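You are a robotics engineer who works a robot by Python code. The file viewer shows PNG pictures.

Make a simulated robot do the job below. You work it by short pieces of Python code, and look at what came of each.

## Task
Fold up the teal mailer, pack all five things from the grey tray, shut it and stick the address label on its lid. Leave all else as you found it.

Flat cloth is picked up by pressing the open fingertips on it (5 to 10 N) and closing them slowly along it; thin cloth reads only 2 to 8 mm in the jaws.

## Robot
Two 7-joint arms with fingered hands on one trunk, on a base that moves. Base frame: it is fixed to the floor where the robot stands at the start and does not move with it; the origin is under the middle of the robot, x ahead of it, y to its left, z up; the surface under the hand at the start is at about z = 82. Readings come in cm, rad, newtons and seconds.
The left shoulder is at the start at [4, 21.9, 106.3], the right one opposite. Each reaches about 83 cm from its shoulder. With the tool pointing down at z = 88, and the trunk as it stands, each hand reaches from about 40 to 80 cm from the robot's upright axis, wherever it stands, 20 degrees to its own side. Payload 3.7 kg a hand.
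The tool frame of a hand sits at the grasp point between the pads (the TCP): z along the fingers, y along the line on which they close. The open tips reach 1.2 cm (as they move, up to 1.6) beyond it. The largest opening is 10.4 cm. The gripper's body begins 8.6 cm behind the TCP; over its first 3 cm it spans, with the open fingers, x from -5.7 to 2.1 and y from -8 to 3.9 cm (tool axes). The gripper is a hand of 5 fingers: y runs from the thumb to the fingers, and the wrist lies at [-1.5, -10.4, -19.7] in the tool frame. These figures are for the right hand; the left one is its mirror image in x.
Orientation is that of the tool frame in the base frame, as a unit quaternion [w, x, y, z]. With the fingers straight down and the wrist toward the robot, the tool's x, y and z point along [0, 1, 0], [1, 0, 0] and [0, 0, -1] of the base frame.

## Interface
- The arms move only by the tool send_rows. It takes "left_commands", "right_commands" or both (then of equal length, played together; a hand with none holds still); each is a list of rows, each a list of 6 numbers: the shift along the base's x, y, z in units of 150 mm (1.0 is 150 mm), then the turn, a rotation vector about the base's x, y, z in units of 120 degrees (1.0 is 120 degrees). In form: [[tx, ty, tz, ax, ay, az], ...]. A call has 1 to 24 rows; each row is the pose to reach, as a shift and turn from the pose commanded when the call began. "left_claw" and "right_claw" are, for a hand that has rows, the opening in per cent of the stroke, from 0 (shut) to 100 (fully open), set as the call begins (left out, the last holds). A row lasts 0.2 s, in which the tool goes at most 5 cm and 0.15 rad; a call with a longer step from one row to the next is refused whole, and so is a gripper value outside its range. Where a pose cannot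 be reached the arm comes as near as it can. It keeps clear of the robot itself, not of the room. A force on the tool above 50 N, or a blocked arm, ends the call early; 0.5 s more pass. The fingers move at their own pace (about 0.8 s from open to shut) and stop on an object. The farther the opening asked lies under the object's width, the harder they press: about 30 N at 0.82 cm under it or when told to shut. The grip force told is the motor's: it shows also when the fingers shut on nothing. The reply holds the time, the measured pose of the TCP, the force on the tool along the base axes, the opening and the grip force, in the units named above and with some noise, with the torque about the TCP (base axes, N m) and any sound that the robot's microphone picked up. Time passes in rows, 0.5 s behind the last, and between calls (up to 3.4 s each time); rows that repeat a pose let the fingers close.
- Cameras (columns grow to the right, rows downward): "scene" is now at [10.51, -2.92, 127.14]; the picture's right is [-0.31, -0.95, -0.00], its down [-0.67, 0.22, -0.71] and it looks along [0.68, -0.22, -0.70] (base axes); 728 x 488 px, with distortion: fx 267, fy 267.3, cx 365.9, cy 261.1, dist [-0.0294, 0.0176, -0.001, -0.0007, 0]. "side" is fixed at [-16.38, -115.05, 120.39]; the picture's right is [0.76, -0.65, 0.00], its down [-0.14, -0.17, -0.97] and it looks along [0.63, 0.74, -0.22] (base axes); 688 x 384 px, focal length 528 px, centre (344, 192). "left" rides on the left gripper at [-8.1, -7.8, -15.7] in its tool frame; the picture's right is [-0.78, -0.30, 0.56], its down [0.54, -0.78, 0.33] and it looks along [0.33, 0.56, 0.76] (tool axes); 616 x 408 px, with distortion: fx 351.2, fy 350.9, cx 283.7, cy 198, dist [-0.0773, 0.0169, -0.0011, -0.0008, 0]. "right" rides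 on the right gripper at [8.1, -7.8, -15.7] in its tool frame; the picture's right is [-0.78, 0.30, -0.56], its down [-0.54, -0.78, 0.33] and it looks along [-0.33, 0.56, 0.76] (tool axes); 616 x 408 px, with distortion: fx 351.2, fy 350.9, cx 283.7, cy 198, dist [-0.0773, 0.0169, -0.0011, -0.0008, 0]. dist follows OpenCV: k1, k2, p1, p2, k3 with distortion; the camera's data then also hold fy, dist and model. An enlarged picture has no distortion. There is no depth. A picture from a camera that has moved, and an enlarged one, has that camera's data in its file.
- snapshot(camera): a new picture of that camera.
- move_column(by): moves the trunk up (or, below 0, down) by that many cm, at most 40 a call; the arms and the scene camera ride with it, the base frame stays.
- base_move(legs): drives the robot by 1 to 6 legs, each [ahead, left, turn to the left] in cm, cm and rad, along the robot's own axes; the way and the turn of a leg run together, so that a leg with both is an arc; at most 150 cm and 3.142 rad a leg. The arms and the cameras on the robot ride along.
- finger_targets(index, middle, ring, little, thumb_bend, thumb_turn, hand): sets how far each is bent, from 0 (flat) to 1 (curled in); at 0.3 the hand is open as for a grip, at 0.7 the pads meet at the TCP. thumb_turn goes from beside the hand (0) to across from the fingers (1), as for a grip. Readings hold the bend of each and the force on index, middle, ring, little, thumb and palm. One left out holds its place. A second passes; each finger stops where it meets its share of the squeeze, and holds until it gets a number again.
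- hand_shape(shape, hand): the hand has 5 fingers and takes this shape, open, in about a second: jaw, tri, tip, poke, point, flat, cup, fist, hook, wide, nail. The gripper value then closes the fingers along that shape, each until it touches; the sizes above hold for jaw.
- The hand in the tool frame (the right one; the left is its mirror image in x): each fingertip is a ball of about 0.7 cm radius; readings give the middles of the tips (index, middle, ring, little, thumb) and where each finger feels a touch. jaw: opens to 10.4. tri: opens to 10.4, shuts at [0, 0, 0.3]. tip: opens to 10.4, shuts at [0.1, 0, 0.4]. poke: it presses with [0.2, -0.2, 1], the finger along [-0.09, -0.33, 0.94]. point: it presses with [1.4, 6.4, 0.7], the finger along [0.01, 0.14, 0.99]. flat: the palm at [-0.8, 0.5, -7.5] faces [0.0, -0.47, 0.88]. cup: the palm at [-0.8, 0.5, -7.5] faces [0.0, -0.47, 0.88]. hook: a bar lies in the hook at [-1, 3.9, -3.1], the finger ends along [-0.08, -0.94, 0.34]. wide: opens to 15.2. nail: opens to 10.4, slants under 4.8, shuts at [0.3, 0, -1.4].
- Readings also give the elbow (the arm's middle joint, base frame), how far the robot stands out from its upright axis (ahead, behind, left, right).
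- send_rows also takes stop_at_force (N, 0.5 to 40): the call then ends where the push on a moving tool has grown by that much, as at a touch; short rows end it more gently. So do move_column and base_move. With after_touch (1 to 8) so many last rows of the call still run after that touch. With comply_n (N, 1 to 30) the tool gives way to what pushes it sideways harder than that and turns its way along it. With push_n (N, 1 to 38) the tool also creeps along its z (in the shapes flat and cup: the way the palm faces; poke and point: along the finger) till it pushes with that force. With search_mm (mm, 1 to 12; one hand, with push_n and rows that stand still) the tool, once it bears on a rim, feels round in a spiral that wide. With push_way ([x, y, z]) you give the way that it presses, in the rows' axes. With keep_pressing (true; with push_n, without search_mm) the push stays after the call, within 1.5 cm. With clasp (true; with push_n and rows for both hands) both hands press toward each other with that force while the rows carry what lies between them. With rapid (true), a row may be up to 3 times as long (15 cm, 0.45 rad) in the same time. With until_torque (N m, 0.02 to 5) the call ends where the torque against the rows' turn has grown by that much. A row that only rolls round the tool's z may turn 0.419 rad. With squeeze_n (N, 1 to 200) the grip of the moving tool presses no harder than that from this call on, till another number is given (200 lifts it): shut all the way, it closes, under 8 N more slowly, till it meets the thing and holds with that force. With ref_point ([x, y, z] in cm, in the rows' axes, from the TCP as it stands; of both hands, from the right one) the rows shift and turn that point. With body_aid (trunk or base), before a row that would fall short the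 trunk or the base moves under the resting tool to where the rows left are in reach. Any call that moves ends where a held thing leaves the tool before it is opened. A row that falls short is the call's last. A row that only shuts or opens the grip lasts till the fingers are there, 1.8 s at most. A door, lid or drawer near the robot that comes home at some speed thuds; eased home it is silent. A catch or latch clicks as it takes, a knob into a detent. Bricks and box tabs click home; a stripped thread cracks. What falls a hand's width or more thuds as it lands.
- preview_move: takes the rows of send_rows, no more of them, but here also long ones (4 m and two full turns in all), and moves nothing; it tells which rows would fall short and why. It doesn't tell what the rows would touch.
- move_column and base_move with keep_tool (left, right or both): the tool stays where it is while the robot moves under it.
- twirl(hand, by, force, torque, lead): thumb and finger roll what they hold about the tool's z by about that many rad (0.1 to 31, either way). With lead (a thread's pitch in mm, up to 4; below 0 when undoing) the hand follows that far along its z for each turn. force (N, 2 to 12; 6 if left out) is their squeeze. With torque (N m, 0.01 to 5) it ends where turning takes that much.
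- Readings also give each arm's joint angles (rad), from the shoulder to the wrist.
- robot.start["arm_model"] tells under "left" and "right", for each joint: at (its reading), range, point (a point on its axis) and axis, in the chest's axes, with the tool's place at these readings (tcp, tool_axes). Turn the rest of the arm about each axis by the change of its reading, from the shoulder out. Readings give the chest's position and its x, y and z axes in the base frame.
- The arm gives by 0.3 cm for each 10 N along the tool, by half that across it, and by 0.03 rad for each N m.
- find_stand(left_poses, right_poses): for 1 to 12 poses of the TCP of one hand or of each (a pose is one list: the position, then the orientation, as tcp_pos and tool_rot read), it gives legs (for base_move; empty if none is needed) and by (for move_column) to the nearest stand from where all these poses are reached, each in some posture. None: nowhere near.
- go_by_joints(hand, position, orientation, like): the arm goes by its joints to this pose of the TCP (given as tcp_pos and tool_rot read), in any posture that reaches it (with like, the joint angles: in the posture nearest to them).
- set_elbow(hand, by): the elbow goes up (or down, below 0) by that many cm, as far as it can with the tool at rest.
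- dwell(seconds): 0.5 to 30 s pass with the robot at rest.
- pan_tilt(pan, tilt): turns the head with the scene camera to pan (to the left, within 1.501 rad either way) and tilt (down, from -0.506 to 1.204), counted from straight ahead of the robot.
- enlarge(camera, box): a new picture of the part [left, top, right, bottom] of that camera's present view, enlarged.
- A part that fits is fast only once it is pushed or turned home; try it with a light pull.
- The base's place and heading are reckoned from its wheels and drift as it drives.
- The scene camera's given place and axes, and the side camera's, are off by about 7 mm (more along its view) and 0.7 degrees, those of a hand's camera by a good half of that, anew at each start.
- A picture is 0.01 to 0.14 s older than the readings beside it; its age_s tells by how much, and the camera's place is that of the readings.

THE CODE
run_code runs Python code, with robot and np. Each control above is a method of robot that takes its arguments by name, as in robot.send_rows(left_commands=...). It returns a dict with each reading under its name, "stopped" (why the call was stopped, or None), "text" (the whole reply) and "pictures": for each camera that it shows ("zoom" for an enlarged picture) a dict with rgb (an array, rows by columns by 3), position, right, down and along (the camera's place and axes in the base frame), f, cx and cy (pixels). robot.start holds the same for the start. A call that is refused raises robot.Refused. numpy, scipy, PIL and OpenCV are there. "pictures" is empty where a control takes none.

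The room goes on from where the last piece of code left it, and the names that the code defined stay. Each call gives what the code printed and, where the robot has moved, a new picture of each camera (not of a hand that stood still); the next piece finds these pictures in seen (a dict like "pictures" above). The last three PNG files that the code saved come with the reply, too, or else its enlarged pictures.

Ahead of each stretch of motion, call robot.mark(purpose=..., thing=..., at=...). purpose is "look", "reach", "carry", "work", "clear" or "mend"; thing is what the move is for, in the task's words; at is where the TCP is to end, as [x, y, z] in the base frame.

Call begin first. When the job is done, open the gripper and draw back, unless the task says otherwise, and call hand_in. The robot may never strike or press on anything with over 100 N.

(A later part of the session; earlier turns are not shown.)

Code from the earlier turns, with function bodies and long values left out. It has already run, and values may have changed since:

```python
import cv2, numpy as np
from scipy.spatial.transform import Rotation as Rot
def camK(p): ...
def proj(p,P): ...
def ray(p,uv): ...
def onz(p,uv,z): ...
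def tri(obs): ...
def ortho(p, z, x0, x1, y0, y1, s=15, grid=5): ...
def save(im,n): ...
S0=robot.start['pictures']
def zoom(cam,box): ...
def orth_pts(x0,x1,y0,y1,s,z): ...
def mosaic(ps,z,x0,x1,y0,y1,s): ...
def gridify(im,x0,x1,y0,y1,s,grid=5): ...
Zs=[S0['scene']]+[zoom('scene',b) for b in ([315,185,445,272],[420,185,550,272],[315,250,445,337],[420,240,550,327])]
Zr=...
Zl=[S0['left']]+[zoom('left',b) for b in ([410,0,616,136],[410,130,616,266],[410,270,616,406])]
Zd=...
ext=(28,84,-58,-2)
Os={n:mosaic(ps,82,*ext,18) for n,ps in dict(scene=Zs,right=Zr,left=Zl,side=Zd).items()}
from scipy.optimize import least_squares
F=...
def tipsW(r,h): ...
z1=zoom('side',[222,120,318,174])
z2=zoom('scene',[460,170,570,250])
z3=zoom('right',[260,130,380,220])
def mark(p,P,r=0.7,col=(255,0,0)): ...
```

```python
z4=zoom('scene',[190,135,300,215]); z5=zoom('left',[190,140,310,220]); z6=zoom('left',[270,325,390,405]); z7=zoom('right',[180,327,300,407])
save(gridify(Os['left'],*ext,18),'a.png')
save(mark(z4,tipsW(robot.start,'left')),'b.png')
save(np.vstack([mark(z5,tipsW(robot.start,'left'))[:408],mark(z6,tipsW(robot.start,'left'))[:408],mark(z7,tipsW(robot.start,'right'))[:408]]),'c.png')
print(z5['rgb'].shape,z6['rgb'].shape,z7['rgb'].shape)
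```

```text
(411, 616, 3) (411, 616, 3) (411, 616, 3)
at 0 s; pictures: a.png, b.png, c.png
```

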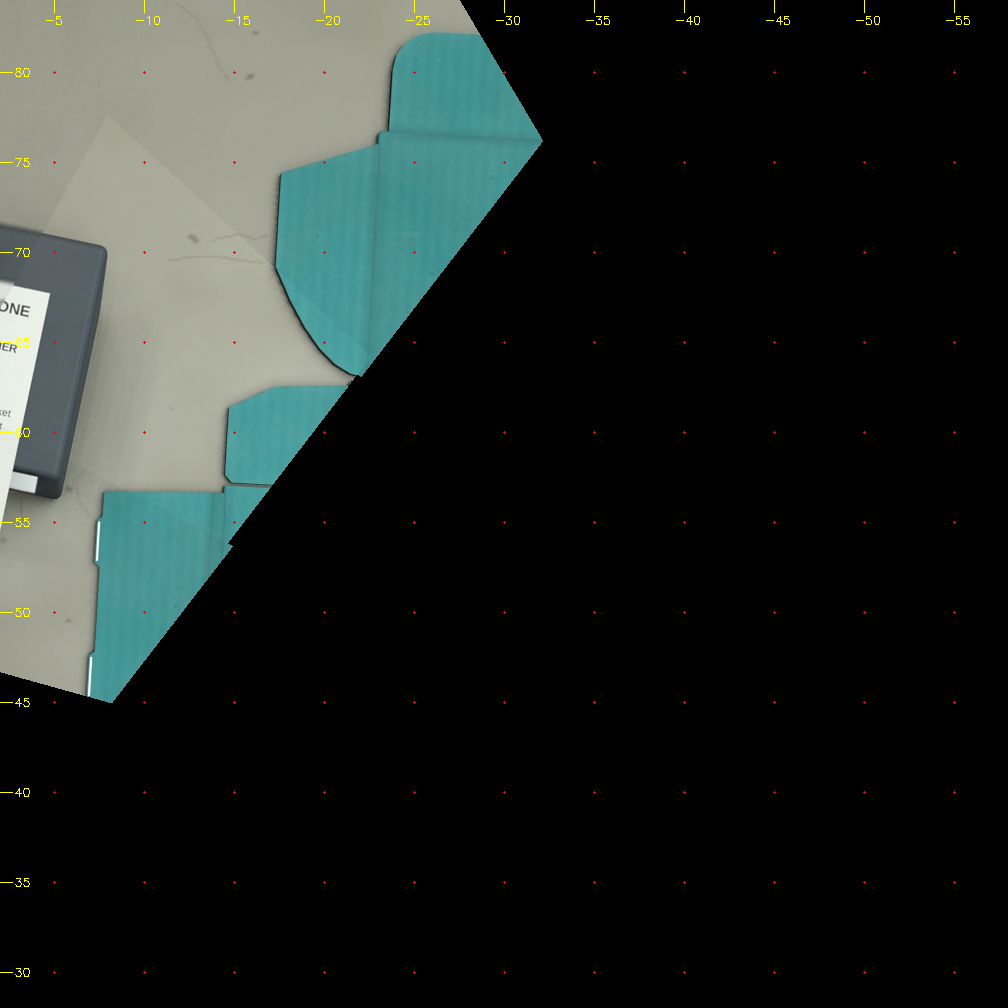

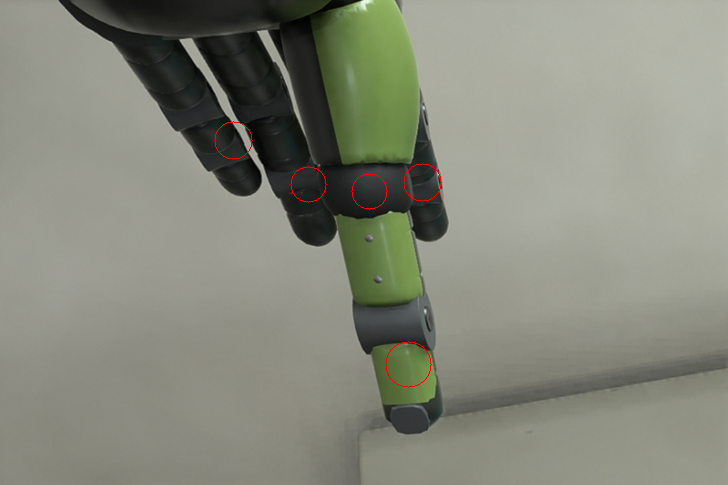

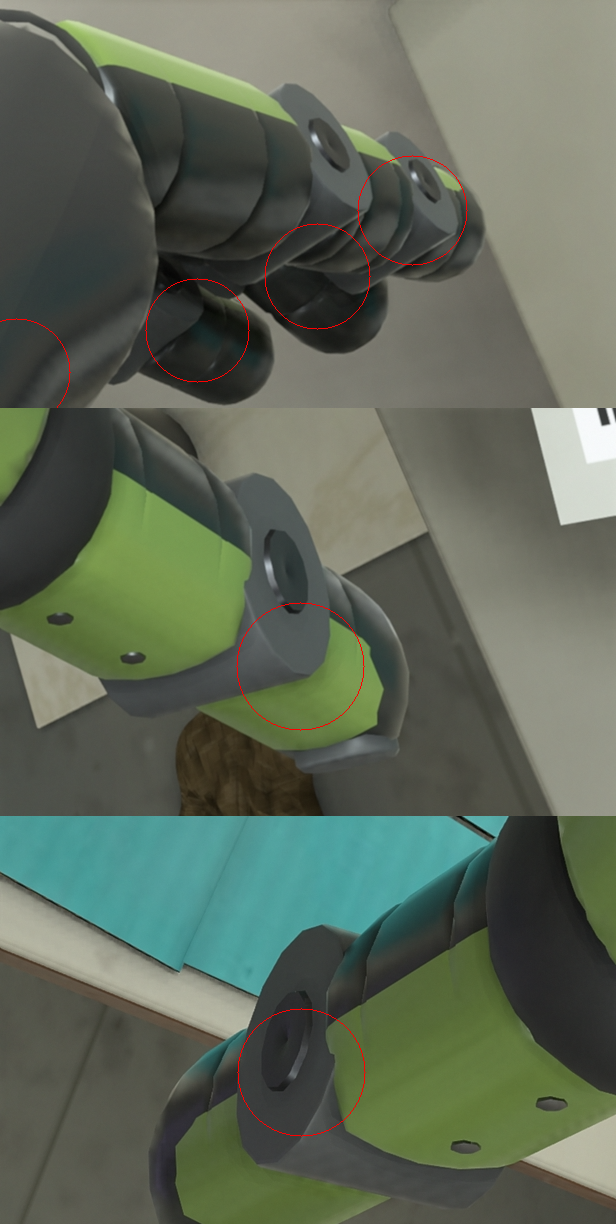

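```python
F['left']=dict(lidL=(380,132),dL=(281,173),eL1=(275,387),eL2=(229,408),iLf=(104,491))
TL,TR=tipsW(robot.start,'left'),tipsW(robot.start,'right')
def dcam(p,uv):
    K,d,R,c=camK(p); _,v=ray(p,uv); return R@v[0]
OBS=[]  # (cam, R0,c0, dir in cam frame, target, sigma rad)
names=sorted(F['scene'])
for cam,fs in F.items():
    K,d,R,c=camK(S0[cam])
    for n,(u,v) in fs.items():
        P=np.array([84-v/18,-2-u/18,82.]); w=R@(P-c); w/=np.linalg.norm(w)
        OBS.append((cam,R,c,w,n,{'scene':0.0008,'side':0.0004}.get(cam,0.0012)))
def addtip(cam,p,uv,P,sig):
    K,d,R,c=camK(p); OBS.append((cam,R,c,dcam(p,uv),np.array(P),sig))
for i,uv in zip([4,0,1,2,3],[(124,287),(490,233),(535,243),(573,237),(600,170)]): addtip('side',z1,uv,TR[i],0.0015)
for i,uv in zip([0,1,2,3,4],[(130,170),(187,163),(238,140),(318,72),(462,426)]): addtip('scene',z2,uv,TR[i],0.003)
for i,uv in zip([0,1,2],[(183,215),(276,288),(385,341)]): addtip('right',z3,uv,TR[i],0.006)
for i,uv in zip([0,2,3,4],[(429,221),(316,225),(242,176),(415,403)]): addtip('scene',z4,uv,TL[i],0.003)
for i,uv in zip([0,1,2],[(430,227),(335,300),(222,352)]): addtip('left',z5,uv,TL[i],0.006)
CAMS=['scene','side','left','right']
def unpack(x):
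    cal={c:(x[6*i:6*i+3],x[6*i+3:6*i+6]) for i,c in enumerate(CAMS)}
    z=x[24]; pts={n:np.r_[x[25+2*i:27+2*i],z] for i,n in enumerate(names)}
    return cal,z,pts
def res(x,show=False):
    cal,z,pts=unpack(x); out=[]
    for cam,R,c,w,t,sig in OBS:
        dt,dr=cal[cam]; P=pts[t] if isinstance(t,str) else t
        X=Rot.from_rotvec(dr).inv().apply(R@(P-c)-dt); X/=np.linalg.norm(X)
        e=(X-w)/sig; out+=list(e)
        if show and np.linalg.norm(e)>1.5: print(cam,t,np.linalg.norm(e).round(1))
    for c in CAMS:
        k=1 if c in('scene','side') else 0.6
        out+=list(cal[c][0]/(np.array([0.7,0.7,1.0])*k))+list(cal[c][1]/(0.012*k))
    return np.array(out)
x0=np.r_[np.zeros(24),82.3,np.concatenate([[84-F['scene'][n][1]/18,-2-F['scene'][n][0]/18] for n in names])]
sol=least_squares(res,x0,loss='soft_l1'); CAL,zt,PTS=unpack(sol.x); res(sol.x,True)
print(zt, np.sqrt(np.diag(np.linalg.inv(sol.jac.T@sol.jac)))[24:27])
for c in CAMS: print(c,CAL[c][0],np.degrees(CAL[c][1]))
for n in names: print(n,PTS[n])
```

```text
82.14508894110168 [0.11 0.11 0.07]
scene [ 0.17 -0.77 -0.91] [ 0.19  0.06 -0.01]
side [ 0.17 -0.28 -0.32] [-0.33  0.47  0.45]
left [-0.22 -0.17 -0.34] [ 0.14 -0.06  0.57]
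right [0.3  0.25 1.54] [ 0.39  0.16 -0.28]
FL [ 52.95 -21.26  82.15]
FR [ 51.54 -42.62  82.15]
NL [ 45.39 -20.76  82.15]
NR [ 43.98 -42.09  82.15]
dL [ 74.4  -17.7   82.15]
dR [ 72.35 -48.87  82.15]
eL1 [ 62.45 -17.24  82.15]
eL2 [ 61.28 -14.69  82.15]
eR1 [ 60.47 -47.8   82.15]
eR2 [ 58.99 -50.14  82.15]
fL [ 35.79 -19.74  82.15]
fR [ 34.34 -41.88  82.15]
iLf [56.68 -7.64 82.15]
iLn [43.52 -6.83 82.15]
iRf [ 53.43 -56.47  82.15]
iRn [ 40.31 -55.61  82.15]
lidL [ 76.57 -23.24  82.15]
lidR [ 75.25 -43.72  82.15]
at 0 s; pictures: none, as the robot has not moved
```

```python
def fix(p,cam):
    K,d,R,c=camK(p); dt,dr=CAL[cam]
    R2=Rot.from_rotvec(dr).inv().as_matrix()@R
    q=dict(p); q['position']=c+R.T@dt; q['right'],q['down'],q['along']=R2
    return q
def Z(cam,box): return fix(zoom(cam,box),cam)
def snap(cam): return fix(robot.snapshot(camera=cam)['pictures'][cam],cam)
C0=(PTS['FL']+PTS['FR']+PTS['NL']+PTS['NR'])/4
v=(PTS['iLf']-PTS['iRf']+PTS['iLn']-PTS['iRn']); ang=np.arctan2(v[1],v[0])-np.pi/2
print(C0,np.degrees(ang))
BOX=dict(c=np.array([C0[0],C0[1],81.85]),a=ang)
def B(u,v,w=0,box=None):
    b=box or BOX; ca,sa=np.cos(b['a']),np.sin(b['a'])
    return b['c']+np.array([ca*u-sa*v,sa*u+ca*v,w])
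def toB(P,box=None):
    b=box or BOX; ca,sa=np.cos(b['a']),np.sin(b['a']); d=np.array(P)-b['c']
    return np.stack([ca*d[...,0]+sa*d[...,1],-sa*d[...,0]+ca*d[...,1],d[...,2]],-1)
def mosaicB(ps,w,u0,u1,v0,v1,s,grid=2):
    P,sh=orth_pts(u0,u1,v0,v1,s,w)
    ca,sa=np.cos(BOX['a']),np.sin(BOX['a'])
    P=BOX['c']+np.c_[ca*P[:,0]-sa*P[:,1],sa*P[:,0]+ca*P[:,1],P[:,2]]
    out=np.zeros(sh+(3,),np.uint8)
    for p in ps:
        K,d,R,c=camK(p); X=(P-c)@R.T
        uv=proj(p,P) if np.any(d) else X[:,:2]/X[:,2:]*[K[0,0],K[1,1]]+[K[0,2],K[1,2]]
        uv=uv.reshape(sh+(2,)).astype(np.float32); h,w_=p['rgb'].shape[:2]
        m=(uv[...,0]>2)&(uv[...,0]<w_-3)&(uv[...,1]>2)&(uv[...,1]<h-3)&(X[:,2].reshape(sh)>0)
        out[m]=cv2.remap(np.ascontiguousarray(p['rgb']),uv[...,0],uv[...,1],cv2.INTER_CUBIC)[m]
    return gridify(out,u0,u1,v0,v1,s,grid)
save(mosaicB([fix(p,'scene') for p in Zs],0.3,-18,36,-27,27,20),'a.png')
save(gridify(mosaic([fix(S0['scene'],'scene')],81.85,20,110,-120,20,8),20,110,-120,20,8,10),'b.png')
for n in names: print(n,toB(PTS[n]))
```

```text
[ 48.46 -31.68  82.15] -3.789413655472665
FL [ 3.78 10.7   0.3 ]
FR [  3.79 -10.71   0.3 ]
NL [-3.79 10.7   0.3 ]
NR [ -3.79 -10.68   0.3 ]
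dL [24.95 15.67  0.3 ]
dR [ 24.98 -15.57   0.3 ]
eL1 [13.   15.33  0.3 ]
eL2 [11.67 17.81  0.3 ]
eR1 [ 13.05 -15.29   0.3 ]
eR2 [ 11.72 -17.72   0.3 ]
fL [-13.44  11.08   0.3 ]
fR [-13.42 -11.11   0.3 ]
iLf [ 6.62 24.53  0.3 ]
iLn [-6.57 24.47  0.3 ]
iRf [  6.59 -24.41   0.3 ]
iRn [ -6.55 -24.42   0.3 ]
lidL [27.49 10.29  0.3 ]
lidR [ 27.53 -10.24   0.3 ]
at 0 s; pictures: a.png, b.png
```

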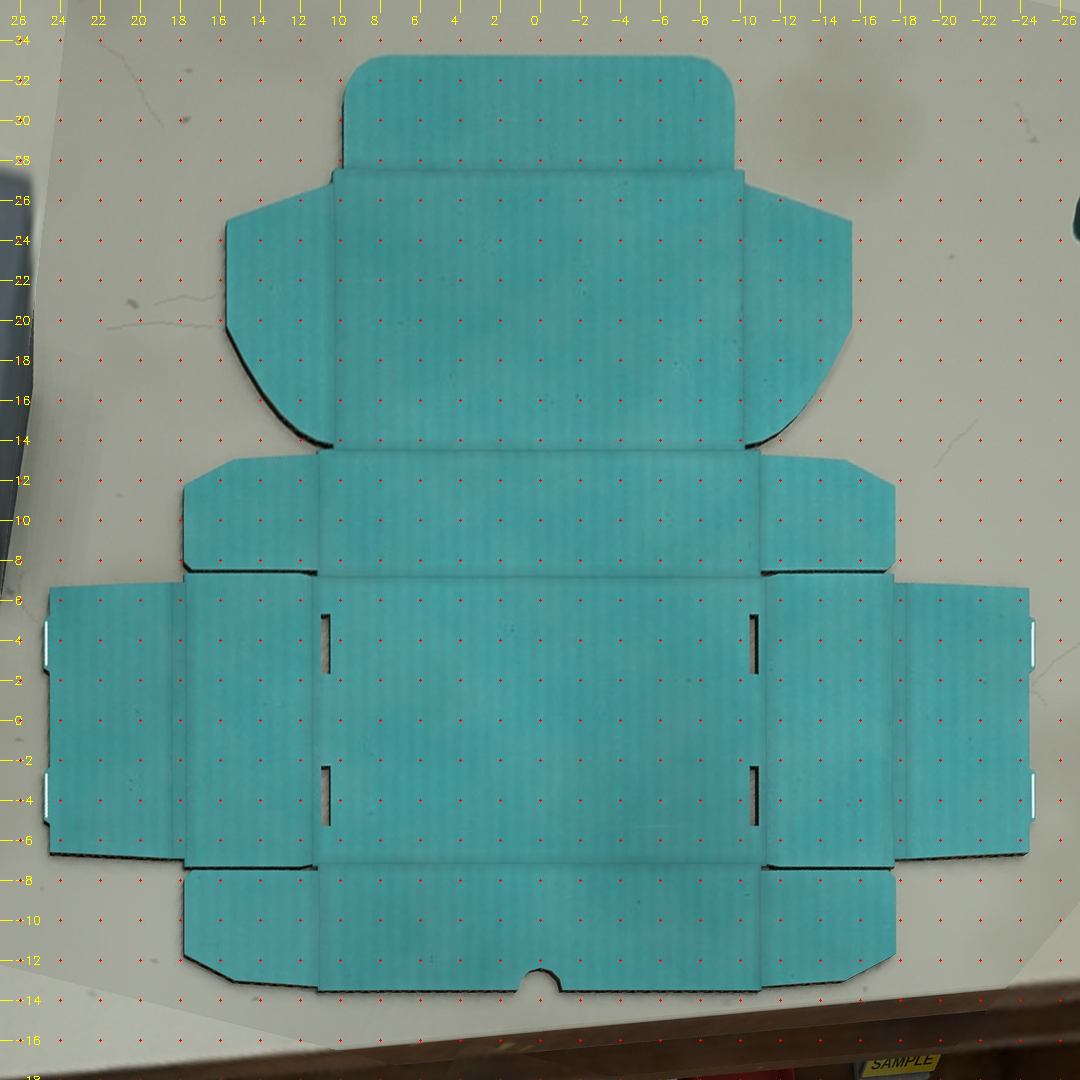

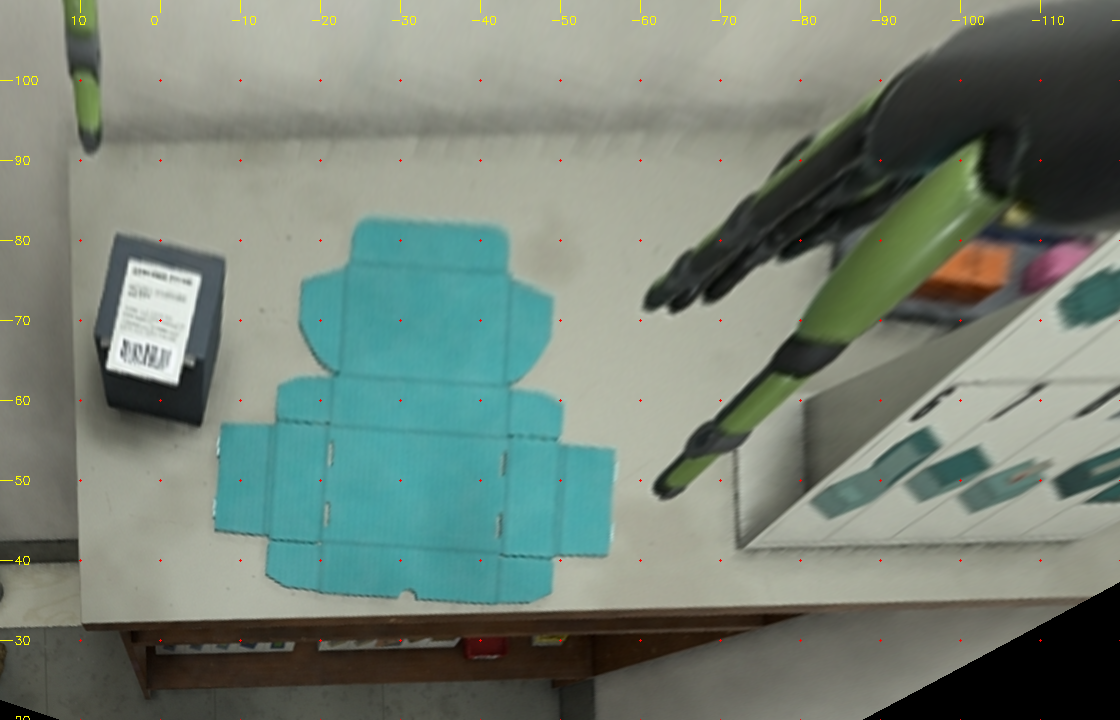

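```python
AM=robot.start['arm_model']
def q2R(q): return Rot.from_quat([q[1],q[2],q[3],q[0]])
def R2q(R): q=R.as_quat(); return [float(q[3]),float(q[0]),float(q[1]),float(q[2])]
def rod(a,t):
    K=np.array([[0,-a[2],a[1]],[a[2],0,-a[0]],[-a[1],a[0],0]]); return np.eye(3)+np.sin(t)*K+(1-np.cos(t))*K@K
AMn={h:dict(at=np.array(m['at']),pt=np.array(m['point']),ax=np.array(m['axis'])/np.linalg.norm(m['axis'],axis=1,keepdims=True),tcp=np.array(m['tcp']),T=np.array(m['tool_axes']).T,rg=np.array(m['range'])) for h,m in AM.items()}
def fk(h,q):
    m=AMn[h];R=np.eye(3);t=np.zeros(3);P=[];A=[]
    for i in range(7):
        P.append(R@m['pt'][i]+t);A.append(R@m['ax'][i])
        Ri=rod(m['ax'][i],q[i]-m['at'][i]); t=t+R@(m['pt'][i]-Ri@m['pt'][i]); R=R@Ri
    return R@m['tcp']+t,R@m['T'],np.array(P),np.array(A)
def ik(h,p,Rm,q0,n=80):
    m=AMn[h];q=np.array(q0,float);lo,hi=m['rg'][:,0]+0.03,m['rg'][:,1]-0.03;mid=(lo+hi)/2
    for it in range(n):
        t,R,P,A=fk(h,q)
        e=np.r_[(p-t)/20,Rot.from_matrix(Rm@R.T).as_rotvec()]
        J=np.r_[np.cross(A,t-P).T/20,A.T]
        Ji=J.T@np.linalg.inv(J@J.T+1e-3*np.eye(6))
        g=-((q-mid)/((hi-lo)/2))**5*0.15*(it<n-15)
        dq=Ji@e+(np.eye(7)-Ji@J)@g
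        q=np.clip(q+dq*min(1,0.3/(np.abs(dq).max()+1e-9)),lo,hi)
    t,R,P,A=fk(h,q)
    return q,np.linalg.norm(p-t),np.linalg.norm(Rot.from_matrix(Rm@R.T).as_rotvec()),min((q-lo).min(),(hi-q).min()),P
R0=Rot.from_matrix(np.array([[0,1,0],[1,0,0],[0,0,-1]]).T)
def ori(yaw=0,pitch=0,roll=0,box=True):
    # yaw about up (deg, rel. box), pitch>0: fingers swing forward (towards tool y), roll about horizontal tool y
    return Rot.from_euler('z',np.radians(yaw)+(BOX['a'] if box else 0))*Rot.from_euler('x',np.radians(roll))*Rot.from_euler('y',-np.radians(pitch))*R0
tests=[('right',(-11,-4,1),(0,15)),('right',(-11,-4,1),(0,0)),('right',(0,-4,6),(0,15)),('right',(22,-13,1),(90,-15)),('right',(22,-13,1),(60,-15)),('right',(0,-22,1),(90,-15)),('right',(0,-27,1),(90,15)),('right',(0,-22,1),(90,15)),('right',(0,-8,3),(90,0)),('right',(8,-8,5),(120,45)),('right',(30,0,1),(0,-15)),('right',(0,-5,5),(90,45))]
for D in (48,54,60):
  for cz in (100,106,114):
    ch=B(-D,0); ch[2]=cz; row=[]
    for h,p,o in tests:
        q,ep,er,mg,P=ik(h,B(*p)-ch,ori(*o).as_matrix(),AMn[h]['at'])
        row.append('%4.2f'%mg if ep<0.1 and er<0.01 else ' -- ')
    print(D,cz,' '.join(row))
```

```text
48 100  --   --   --   --   --  0.16 0.03 0.01 0.02  --   --   -- 
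48 106  --   --   --   --   --  0.07 0.46  --   --   --   --   -- 
48 114  --   --   --   --   --   --  0.50 0.58  --   --   --  0.65
54 100  --   --   --   --   --  0.01  --   --   --   --   --   -- 
54 106  --   --   --   --   --   --   --   --   --   --   --   -- 
54 114  --   --   --   --   --   --  0.42  --   --   --   --   -- 
60 100  --   --   --   --   --   --   --   --   --   --   --   -- 
60 106  --   --   --   --   --   --   --   --   --   --   --   -- 
60 114  --   --   --   --   --   --   --   --   --   --   --   --
at 0 s; pictures: none, as the robot has not moved
```

```python
for h in AMn:
    U,_,Vt=np.linalg.svd(AMn[h]['T']); AMn[h]['T']=U@Vt
def ik(h,p,Rm,q0,wq=0.02):
    m=AMn[h];lo,hi=m['rg'][:,0]+0.02,m['rg'][:,1]-0.02;mid=(lo+hi)/2;hw=(hi-lo)/2
    def f(q):
        t,R,P,A=fk(h,q)
        return np.r_[(t-p)/10,Rot.from_matrix(R@Rm.T).as_rotvec(),wq*((q-mid)/hw)**3]
    def jac(q):
        t,R,P,A=fk(h,q)
        return np.r_[np.cross(A,t-P).T/10,A.T,np.diag(wq*3*((q-mid)/hw)**2/hw)]
    s=least_squares(f,np.clip(q0,lo+1e-3,hi-1e-3),jac,bounds=(lo,hi),max_nfev=60)
    q=s.x;t,R,P,A=fk(h,q)
    return q,np.linalg.norm(p-t),np.linalg.norm(Rot.from_matrix(Rm@R.T).as_rotvec()),min((q-lo).min(),(hi-q).min()),P
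for D in (48,54,60):
  for cz in (100,106,114):
    ch=B(-D,0); ch[2]=cz; row=[]
    for h,p,o in tests:
        q,ep,er,mg,P=ik(h,B(*p)-ch,ori(*o).as_matrix(),AMn[h]['at'])
        row.append('%4.2f'%mg if ep<0.1 and er<0.01 else ' -- ')
    print(D,cz,' '.join(row))
print(ik('right',B(0,-5,1)-np.r_[B(-54,0)[:2],106],ori(0).as_matrix(),AMn['right']['at']))
```

```text
48 100  --   --   --   --   --  0.54 0.48 0.56 0.68  --   --  0.71
48 106 0.02 0.13  --   --   --  0.53 0.53 0.61 0.75  --   --  0.70
48 114 0.15 0.14 0.31  --   --  0.65 0.57 0.65 0.82  --   --  0.68
54 100  --   --   --   --   --  0.50 0.40 0.48  --   --   --  0.63
54 106 0.18 0.31  --   --   --  0.58 0.45 0.53 0.68  --   --  0.63
54 114 0.29 0.29 0.43  --   --  0.74 0.48 0.56 0.75  --   --  0.60
60 100  --   --   --   --   --  0.43 0.26 0.37  --   --   --   -- 
60 106 0.30 0.52  --   --   --  0.51 0.29 0.41 0.59  --   --  0.52
60 114 0.47 0.43 0.56  --   --  0.59  --  0.42 0.66  --   --  0.45
(array([ 1.51,  0.55, -1.61,  1.79,  0.87, -1.38,  1.4 ]), np.float64(0.0002886324590009373), np.float64(0.0001209609019517169), np.float64(0.6120385399602963), array([[  3.87, -14.89,   0.09],
       [  3.87, -21.74,   0.1 ],
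       [ 11.99, -26.67,  -0.39],
       [ 31.96, -36.5 ,  -1.68],
       [ 36.79, -28.24,  -2.32],
       [ 43.03,  -9.37,  -3.42],
       [ 46.34,  -9.58,  -7.81]]))
at 0 s; pictures: none, as the robot has not moved
```

```python
LOG=[]
ST={}
def upd(r):
    ST.update({k:v for k,v in r.items() if k not in('pictures','text')}); LOG.append({k:v for k,v in r.items() if k!='pictures'}); return r
robot.mark(purpose='reach',thing='teal mailer',at=[54.5,-25.2,112.7])
r=upd(robot.move_column(by=8))
r=upd(robot.base_move(legs=[[-4.4,-28.0,0]]))
r=upd(robot.pan_tilt(pan=-0.07,tilt=0.85))
print(r['text'])
```

```text
time_s: 5.5
left_tcp_pos: [54.39, -25.49, 112.75]
left_tool_rot: [-0.002, 0.708, 0.706, 0.0]
left_ft_force: [0.4, 0.3, -0.4]
left_torque: [-0.02, -0.01, -0.02]
left_width: 10.36
left_gripper_force: 0.1
left_shape: jaw
left_bend: [0.3, 0.3, 0.3, 0.3, 0.3, 0.97]
left_finger forces: [0.0, 0.0, 0.0, 0.0, 0.0, 0.1]
left_fingertips: [[-0.57, 5.8, 0.26], [1.09, 5.96, 0.4], [2.8, 6.05, -0.03], [4.37, 5.71, -1.81], [0.05, -5.94, 0.23]]
left_joint angles: [1.62, 0.169, -0.983, 1.295, 0.86, -1.787, 0.866]
left_elbow: [30.87, -2.92, 116.67]
right_tcp_pos: [31.39, -61.69, 113.14]
right_tool_rot: [-0.001, 0.708, 0.706, 0.0]
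right_ft_force: [0.5, 0.4, -0.4]
right_torque: [0.02, 0.0, 0.01]
right_width: 10.35
right_gripper_force: 0.1
right_shape: jaw
right_bend: [0.3, 0.3, 0.3, 0.3, 0.3, 0.97]
right_finger forces: [0.0, 0.1, 0.0, 0.2, 0.1, 0.0]
right_fingertips: [[0.6, 5.8, 0.31], [-1.11, 5.92, 0.37], [-2.88, 5.89, -0.01], [-4.37, 5.73, -1.86], [0.0, -5.98, 0.25]]
right_joint angles: [0.262, 1.902, 0.302, 2.19, 1.768, -1.314, 0.707]
right_elbow: [-1.73, -79.86, 125.1]
trunk travel left (down, up): [-37.7, 9.4]
robot x, y, heading: [-4.52, -28.55, -0.007]
stands out: [66.6, 35.8, 33.1, 59.6]
chest position: [-4.32, -28.42, 113.87]
chest axes: [[1.0, -0.0039, -0.0016], [0.0039, 1.0, 0.0017], [0.0016, -0.0017, 1.0]]
head pan, tilt: [-0.068, 0.85]
at 6 s; pictures: scene, right, left, side
```

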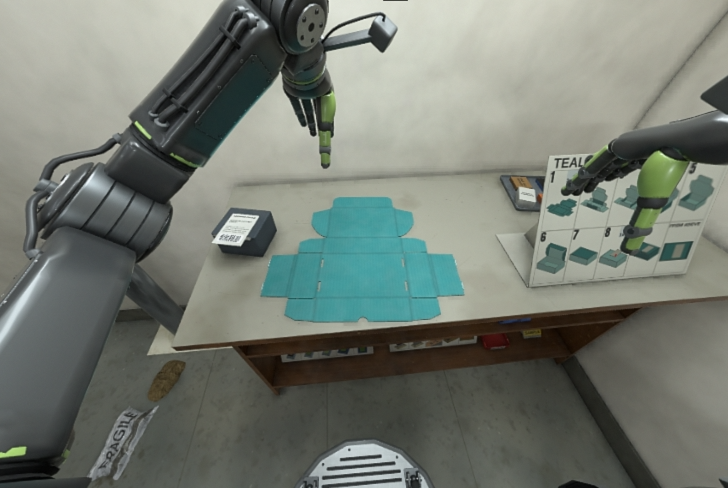

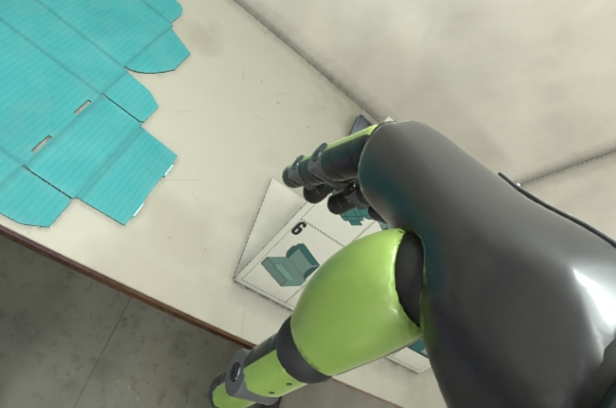

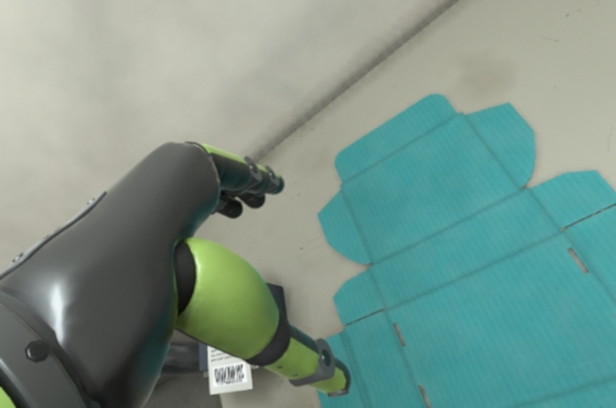

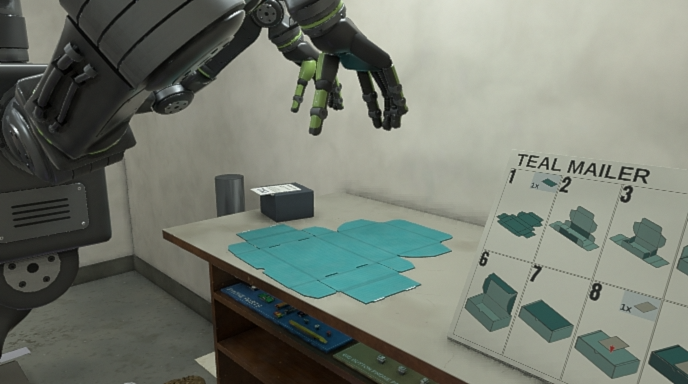

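```python
Zs1=[Z('scene',b) for b in ([255,190,385,277],[350,190,480,277],[255,245,385,332],[350,245,480,332])]
Zl1=[fix(seen['left'],'left')]+[Z('left',b) for b in ([310,85,550,245],[400,160,616,303],[330,255,560,407])]
Zr1=[fix(seen['right'],'right')]+[Z('right',b) for b in ([0,0,200,133],[0,100,200,233])]
S1=dict(ST)
save(mosaicB(Zs1,0.3,-18,36,-27,27,18),'a.png')
save(mosaicB(Zl1,0.3,-18,36,-27,27,18),'b.png')
save(mosaicB(Zr1,0.3,-18,36,-27,27,18),'c.png')
```

```text
at 6 s; pictures: a.png, b.png, c.png
```

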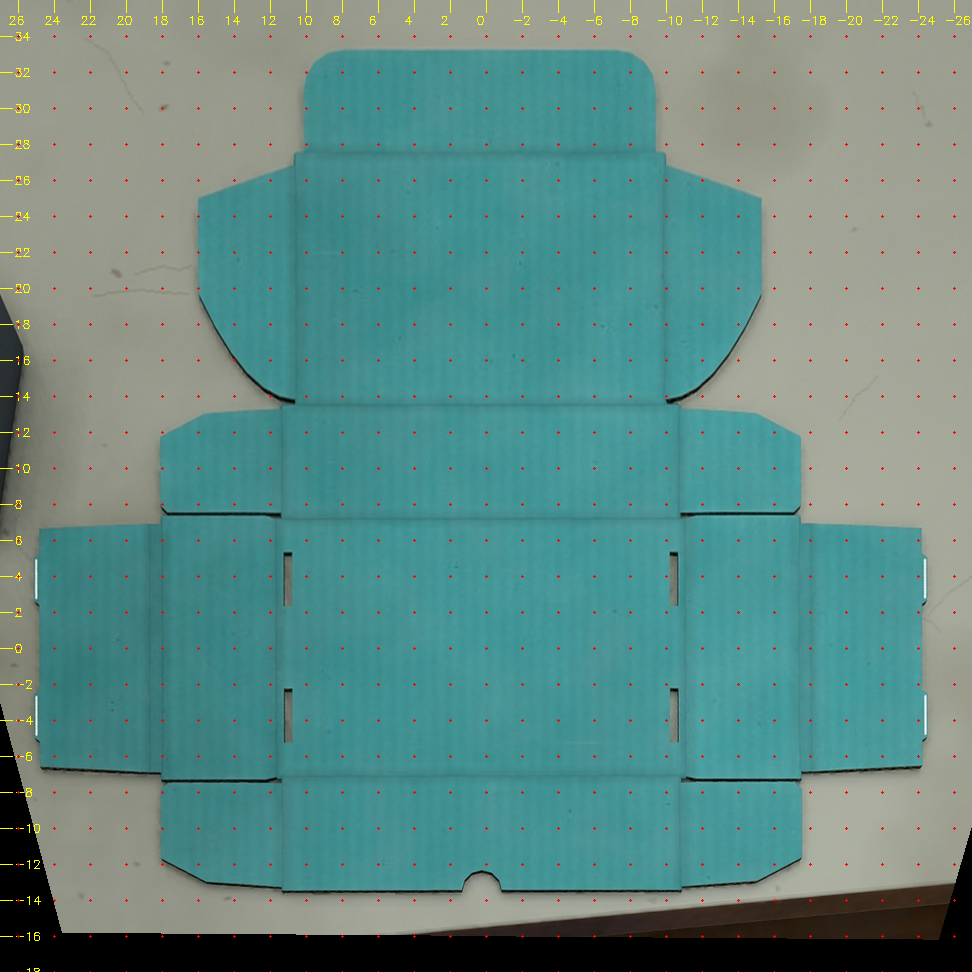

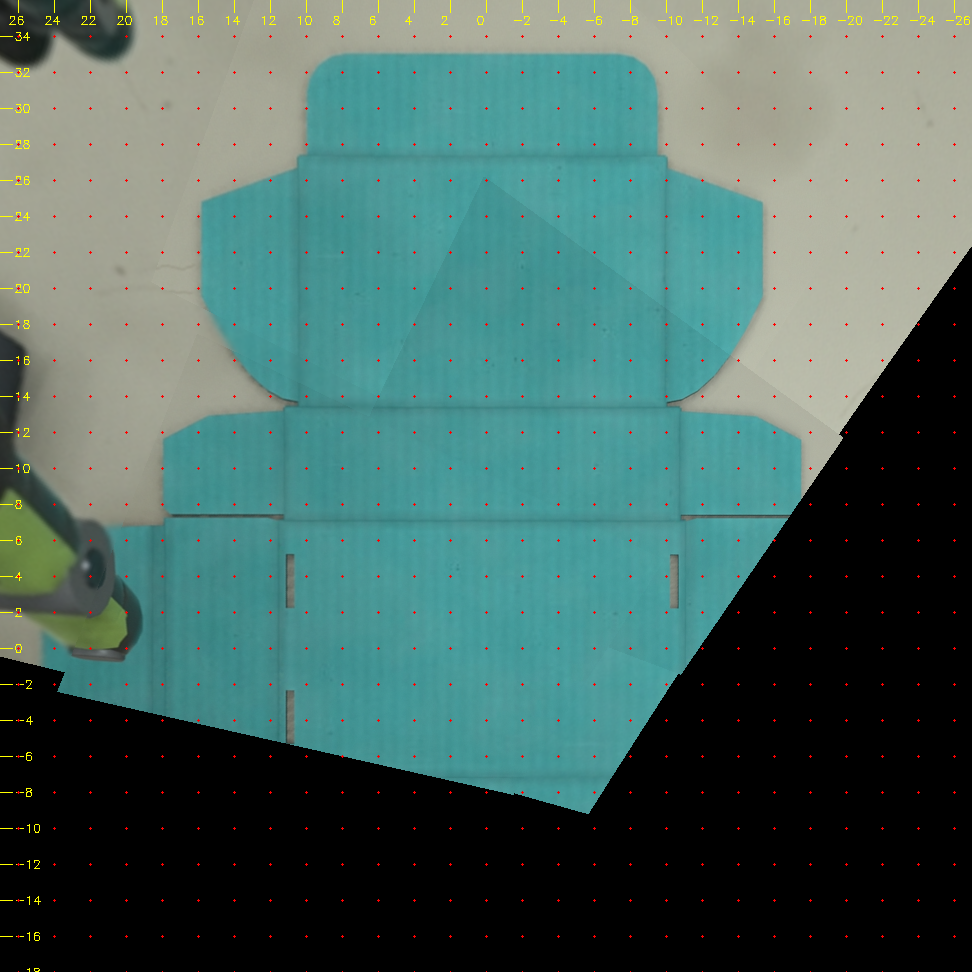

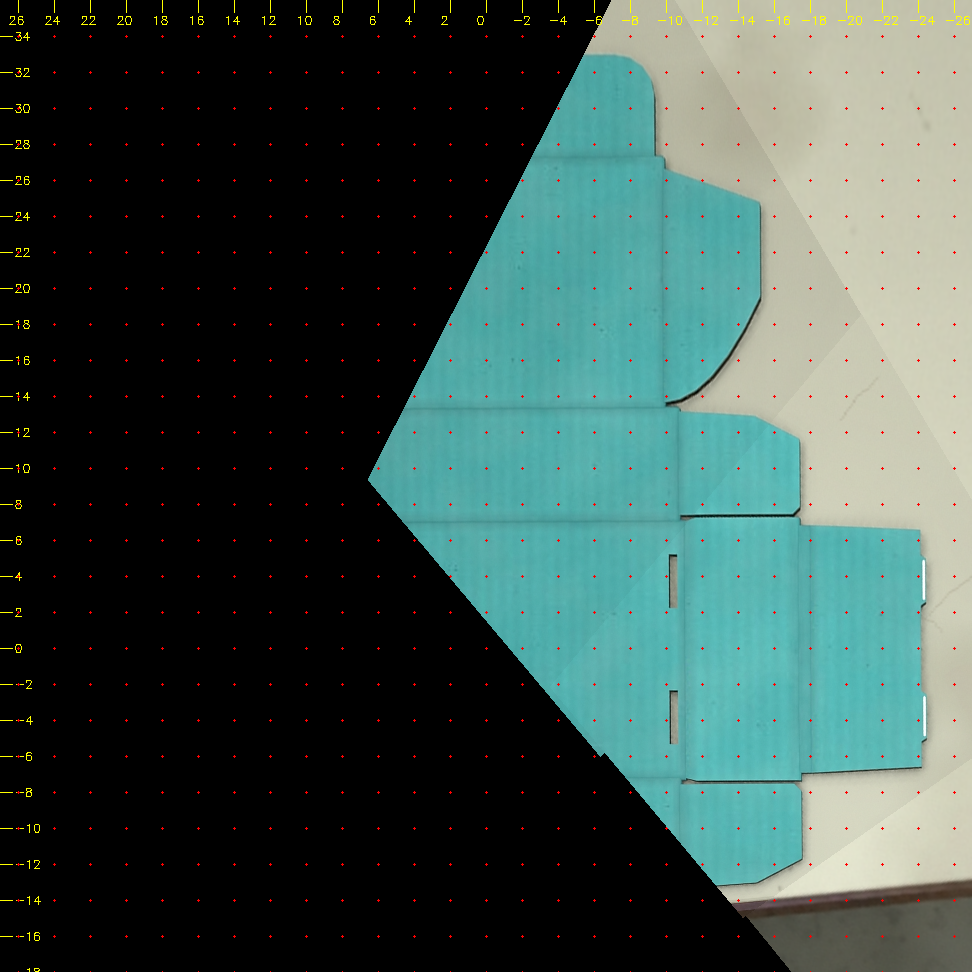

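```python
sh=B(-0.03,0.27)-B(0,0); BOX['c']=BOX['c']+sh
Rs=np.array([S0['side'][k] for k in('right','down','along')]); CAL['side']=(CAL['side'][0]+Rs@sh,CAL['side'][1])
CMD={}
def meas(h): return np.array(ST[h+'_tcp_pos'],float),q2R(ST[h+'_tool_rot'])
def sync(h=None):
    for k in ([h] if h else ['left','right']): CMD[k]=meas(k)
sync()
from scipy.spatial.transform import Slerp
def plen(p0,R_0,wps,ds,da):
    out=[0];p,R=p0,R_0
    for q,Q in wps:
        out.append(out[-1]+max(np.linalg.norm(q-p)/ds,(Q*R.inv()).magnitude()/da,1e-6));p,R=q,Q
    return np.array(out)
def interp(h,wps,n=None,ds=3.5,da=0.12,ease=True):
    p0,R_0=CMD[h]; wps=[(np.array(q,float),Q) for q,Q in wps]
    s=plen(p0,R_0,wps,ds,da)
    if n is None: n=int(np.ceil(s[-1]))+(1 if ease and s[-1]>2 else 0)
    w=np.ones(n)
    if ease and n>=4: w[0]=0.6;w[-1]=0.45
    t=np.minimum(np.cumsum(w)/w.sum()*s[-1],s[-1])
    P=np.array([p0]+[q for q,_ in wps]); sl=Slerp(s,Rot.concatenate([R_0]+[Q for _,Q in wps]))
    return [(np.array([np.interp(x,s,P[:,k]) for k in range(3)]),sl(x)) for x in t]
def rows(h,poses):
    p0,R_0=CMD[h]
    return [[float(x) for x in np.r_[(p-p0)/15,(R*R_0.inv()).as_rotvec()/np.radians(120)]] for p,R in poses]
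def brief(r,hs=('left','right')):
    print('t',r.get('time_s'),'stopped:',r['stopped'])
    for h in hs:
        if h+'_tcp_pos' not in r: continue
        p,R=meas(h); e=(R*CMD[h][1].inv()).magnitude()
        print(' ',h,'B',toB(p),'err',(toB(p)-toB(CMD[h][0])),'rot %.3f'%e,'F',r[h+'_ft_force'],'T',r[h+'_torque'],'w',r[h+'_width'],'ff',r[h+'_finger forces'])
    std=('time_s','tcp_pos','tool_rot','ft_force','_torque','_width','gripper_force','_shape','_bend','finger forces','fingertips','joint angles','_elbow','trunk travel','robot x','stands out','chest ','head pan')
    for l in r['text'].split('\n'):
        if not any(k in l.split(':')[0] for k in std): print('  >',l)
def play(left=None,right=None,quiet=False,**kw):
    d={h:p for h,p in(('left',left),('right',right)) if p is not None}
    n=len(next(iter(d.values()))); assert all(len(p)==n for p in d.values())
    k=int(np.ceil(n/24)); m=int(np.ceil(n/k))
    for i in range(0,n,m):
        a=dict(kw)
        for h,p in d.items(): a[h+'_commands']=rows(h,p[i:i+m])
        r=upd(robot.send_rows(**a))
        for h,p in d.items():
            CMD[h]=p[i:i+m][-1]
        if r['stopped'] or any(x in kw for x in('push_n','comply_n')):
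            if not quiet: brief(r,d.keys())
            for h in d: sync(h)
            if r['stopped']: return r
            quiet=True
    if not quiet: brief(r,d.keys())
    return r
def go(left=None,right=None,ds=3.5,da=0.12,ease=True,**kw):
    d={h:w for h,w in(('left',left),('right',right)) if w is not None}
    n=max(len(interp(h,w,None,ds,da,ease)) for h,w in d.items())
    return play(**{h:interp(h,w,n,ds,da,ease) for h,w in d.items()},**kw)
def prev(left=None,right=None):
    d={h+'_commands':rows(h,w) for h,w in(('left',left),('right',right)) if w is not None}
    print(robot.preview_move(**d)['text'])
def MK(purpose,thing,p): robot.mark(purpose=purpose,thing=thing,at=[round(float(x),1) for x in p])
Lp=(B(0,6,3.5),ori(-70)); Rp=(B(-11.5,-4,5),ori(0,12))
prev(left=[Lp],right=[Rp])
```

```text
right hand would fall short: row 1 (row 1: joint 4 at its end (1 is at the shoulder); short by 20.0 cm and 0.122 rad; another posture of the arm reaches the last pose; with body_aid the robot looks for a place from which the rows are in reach)
left fingertips at the last pose, as now bent (base frame): [[49.8, -31.0, 85.2], [51.4, -30.6, 85.1], [53.1, -30.2, 85.5], [54.5, -29.5, 87.4], [47.1, -19.6, 85.3]]
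right fingertips at the last pose, as now bent (base frame): [[42.4, -34.3, 88.0], [42.4, -36.0, 88.0], [42.2, -37.7, 88.4], [41.5, -39.2, 90.2], [31.0, -34.2, 85.7]]
at 6 s; pictures: scene, side
```

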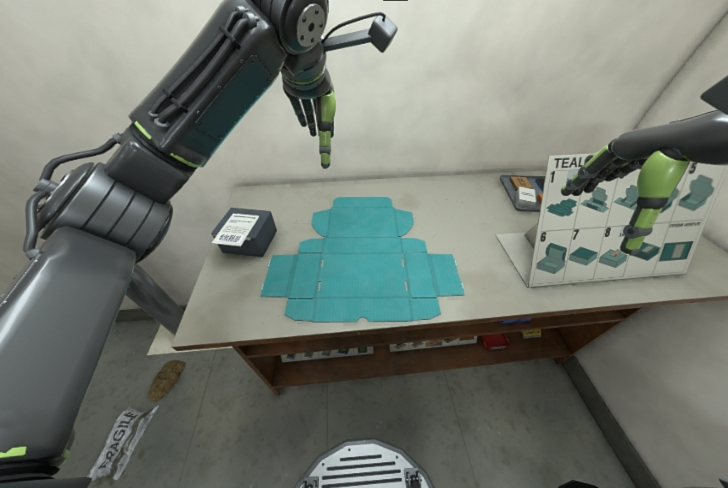

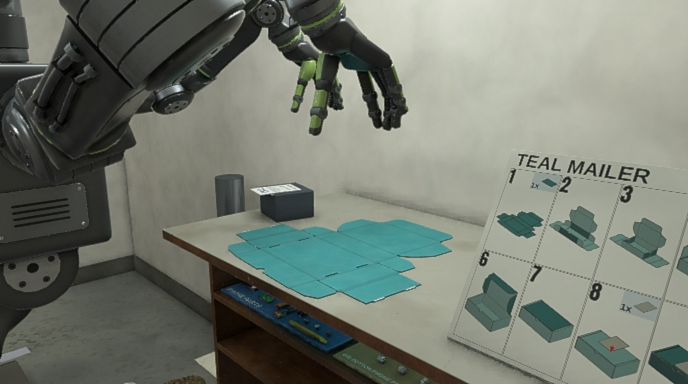

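```python
print(toB(CMD['right'][0]),toB(CMD['left'][0]))
for via in [B(-12,-26,14),B(-9,-22,12)]:
    prev(left=[(B(2,7,14),ori(-45)),Lp],right=[(via,ori(5,0)),Rp])
```

```text
[-15.02 -31.34  31.29] [ 5.54  6.3  30.9 ]
right hand would fall short: row 2 (row 2: joint 1, 2 at its end (1 is at the shoulder); short by 6.9 cm and 0.07 rad; another posture of the arm reaches the last pose; with body_aid the robot looks for a place from which the rows are in reach)
left fingertips at the last pose, as now bent (base frame): [[49.8, -31.0, 85.2], [51.4, -30.6, 85.1], [53.1, -30.2, 85.5], [54.5, -29.5, 87.4], [47.1, -19.6, 85.3]]
right fingertips at the last pose, as now bent (base frame): [[42.4, -34.3, 88.0], [42.4, -36.0, 88.0], [42.2, -37.7, 88.4], [41.5, -39.2, 90.2], [31.0, -34.2, 85.7]]
right hand would fall short: row 2 (row 2: joint 1, 2 at its end (1 is at the shoulder); short by 6.8 cm and 0.07 rad; another posture of the arm reaches the last pose; with body_aid the robot looks for a place from which the rows are in reach)
left fingertips at the last pose, as now bent (base frame): [[49.8, -31.0, 85.2], [51.4, -30.6, 85.1], [53.1, -30.2, 85.5], [54.5, -29.5, 87.4], [47.1, -19.6, 85.3]]
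right fingertips at the last pose, as now bent (base frame): [[42.4, -34.3, 88.0], [42.4, -36.0, 88.0], [42.2, -37.7, 88.4], [41.5, -39.2, 90.2], [31.0, -34.2, 85.7]]
at 6 s; pictures: scene, side
```

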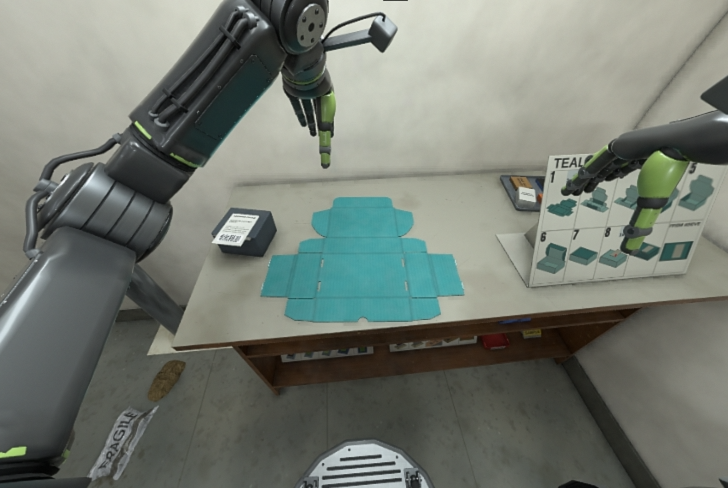

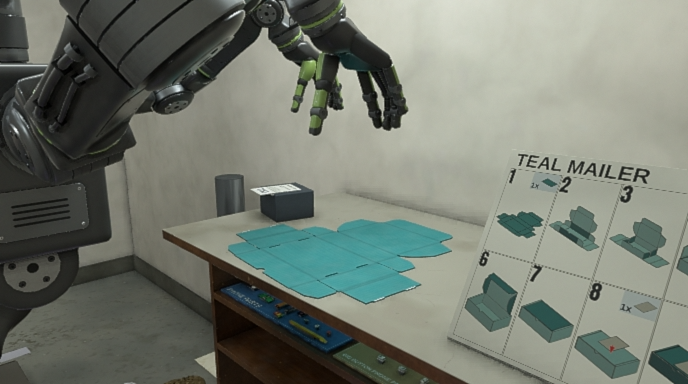

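```python
def chest():
    return np.array(ST['chest position']),np.array(ST['chest axes']).T
def ikW(h,p,R,q0=None,**k):
    c,A=chest(); return ik(h,A.T@(np.array(p)-c),A.T@R.as_matrix(),ST[h+'_joint angles'] if q0 is None else q0,**k)
Rp=(B(-11.5,-4,7),ori(0,12))
o=ikW('right',*Rp,q0=[1.0,0.55,-1.2,2.0,0.9,-1.3,1.2]); print(o[:4],o[4][3]+chest()[0])
MK('reach','teal mailer',Lp[0])
upd(robot.hand_shape(shape='poke',hand='left'))
go(left=[Lp])
MK('reach','front wall of the mailer',Rp[0])
upd(robot.hand_shape(shape='nail',hand='right'))
r=upd(robot.go_by_joints(hand='right',position=[float(x) for x in Rp[0]],orientation=R2q(Rp[1]),like=[float(x) for x in o[0]])); CMD['right']=Rp
print(r['text'])
```

```text
(array([ 1.53,  0.48, -1.86,  2.31,  0.54, -1.69,  1.95]), np.float64(0.002343110393842481), np.float64(0.00045260896937762777), np.float64(0.18620553320227318)) [ 28.53 -63.12 112.31]
t 10.5 stopped: None
  left B [0.01 6.12 3.82] err [0.01 0.12 0.32] rot 0.005 F [0.3, 0.5, -1.3] T [-0.01, 0.0, -0.02] w 0.03 ff [0.1, 0.1, 0.0, 0.0, 0.0, 0.0]
  > left joints allow a turn about the tool's z of: [1.222, -3.316]
time_s: 16.1
left_tcp_pos: [48.91, -25.33, 85.59]
left_tool_rot: [0.002, 0.99, 0.143, 0.002]
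left_ft_force: [0.2, 0.6, -0.2]
left_torque: [0.03, 0.0, -0.01]
left_width: 0.03
left_gripper_force: 0.0
left_shape: poke
left_bend: [0.71, 0.93, 0.95, 0.96, 1.0, 1.0]
left_finger forces: [0.0, 0.1, 0.0, 0.1, 0.0, 0.0]
left_fingertips: [[-0.11, 0.1, 0.29], [0.9, -0.4, -4.67], [2.49, -0.72, -5.5], [3.73, -0.92, -6.18], [-0.62, -0.31, -4.08]]
left_joint angles: [1.068, 0.422, -1.045, 1.412, 1.356, -1.187, -0.494]
left_elbow: [25.83, 5.28, 100.64]
right_tcp_pos: [36.81, -34.54, 88.81]
right_tool_rot: [0.075, 0.726, 0.68, 0.072]
right_ft_force: [-1.3, -0.4, -0.2]
right_torque: [0.0, 0.01, 0.04]
right_width: 10.39
right_gripper_force: 0.1
right_shape: nail
right_bend: [0.3, 0.93, 0.95, 0.96, 0.3, 0.97]
right_finger forces: [0.0, 0.1, 0.1, 0.0, 0.1, 0.0]
right_fingertips: [[0.03, 5.83, 0.23], [-0.84, -0.31, -4.68], [-2.52, -0.7, -5.53], [-3.75, -0.81, -6.09], [0.04, -5.98, 0.23]]
right_joint angles: [1.461, 0.501, -1.791, 2.314, 0.504, -1.724, 1.892]
right_elbow: [27.72, -63.71, 110.59]
trunk travel left (down, up): [-37.7, 9.4]
robot x, y, heading: [-4.52, -28.55, -0.007]
stands out: [60.0, 35.7, 41.2, 42.0]
chest position: [-4.19, -28.07, 114.03]
chest axes: [[1.0, -0.0039, -0.0025], [0.0039, 1.0, 0.0], [0.0025, 0.0, 1.0]]
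head pan, tilt: [-0.068, 0.85]
at 16 s; pictures: scene, right, left, side
```

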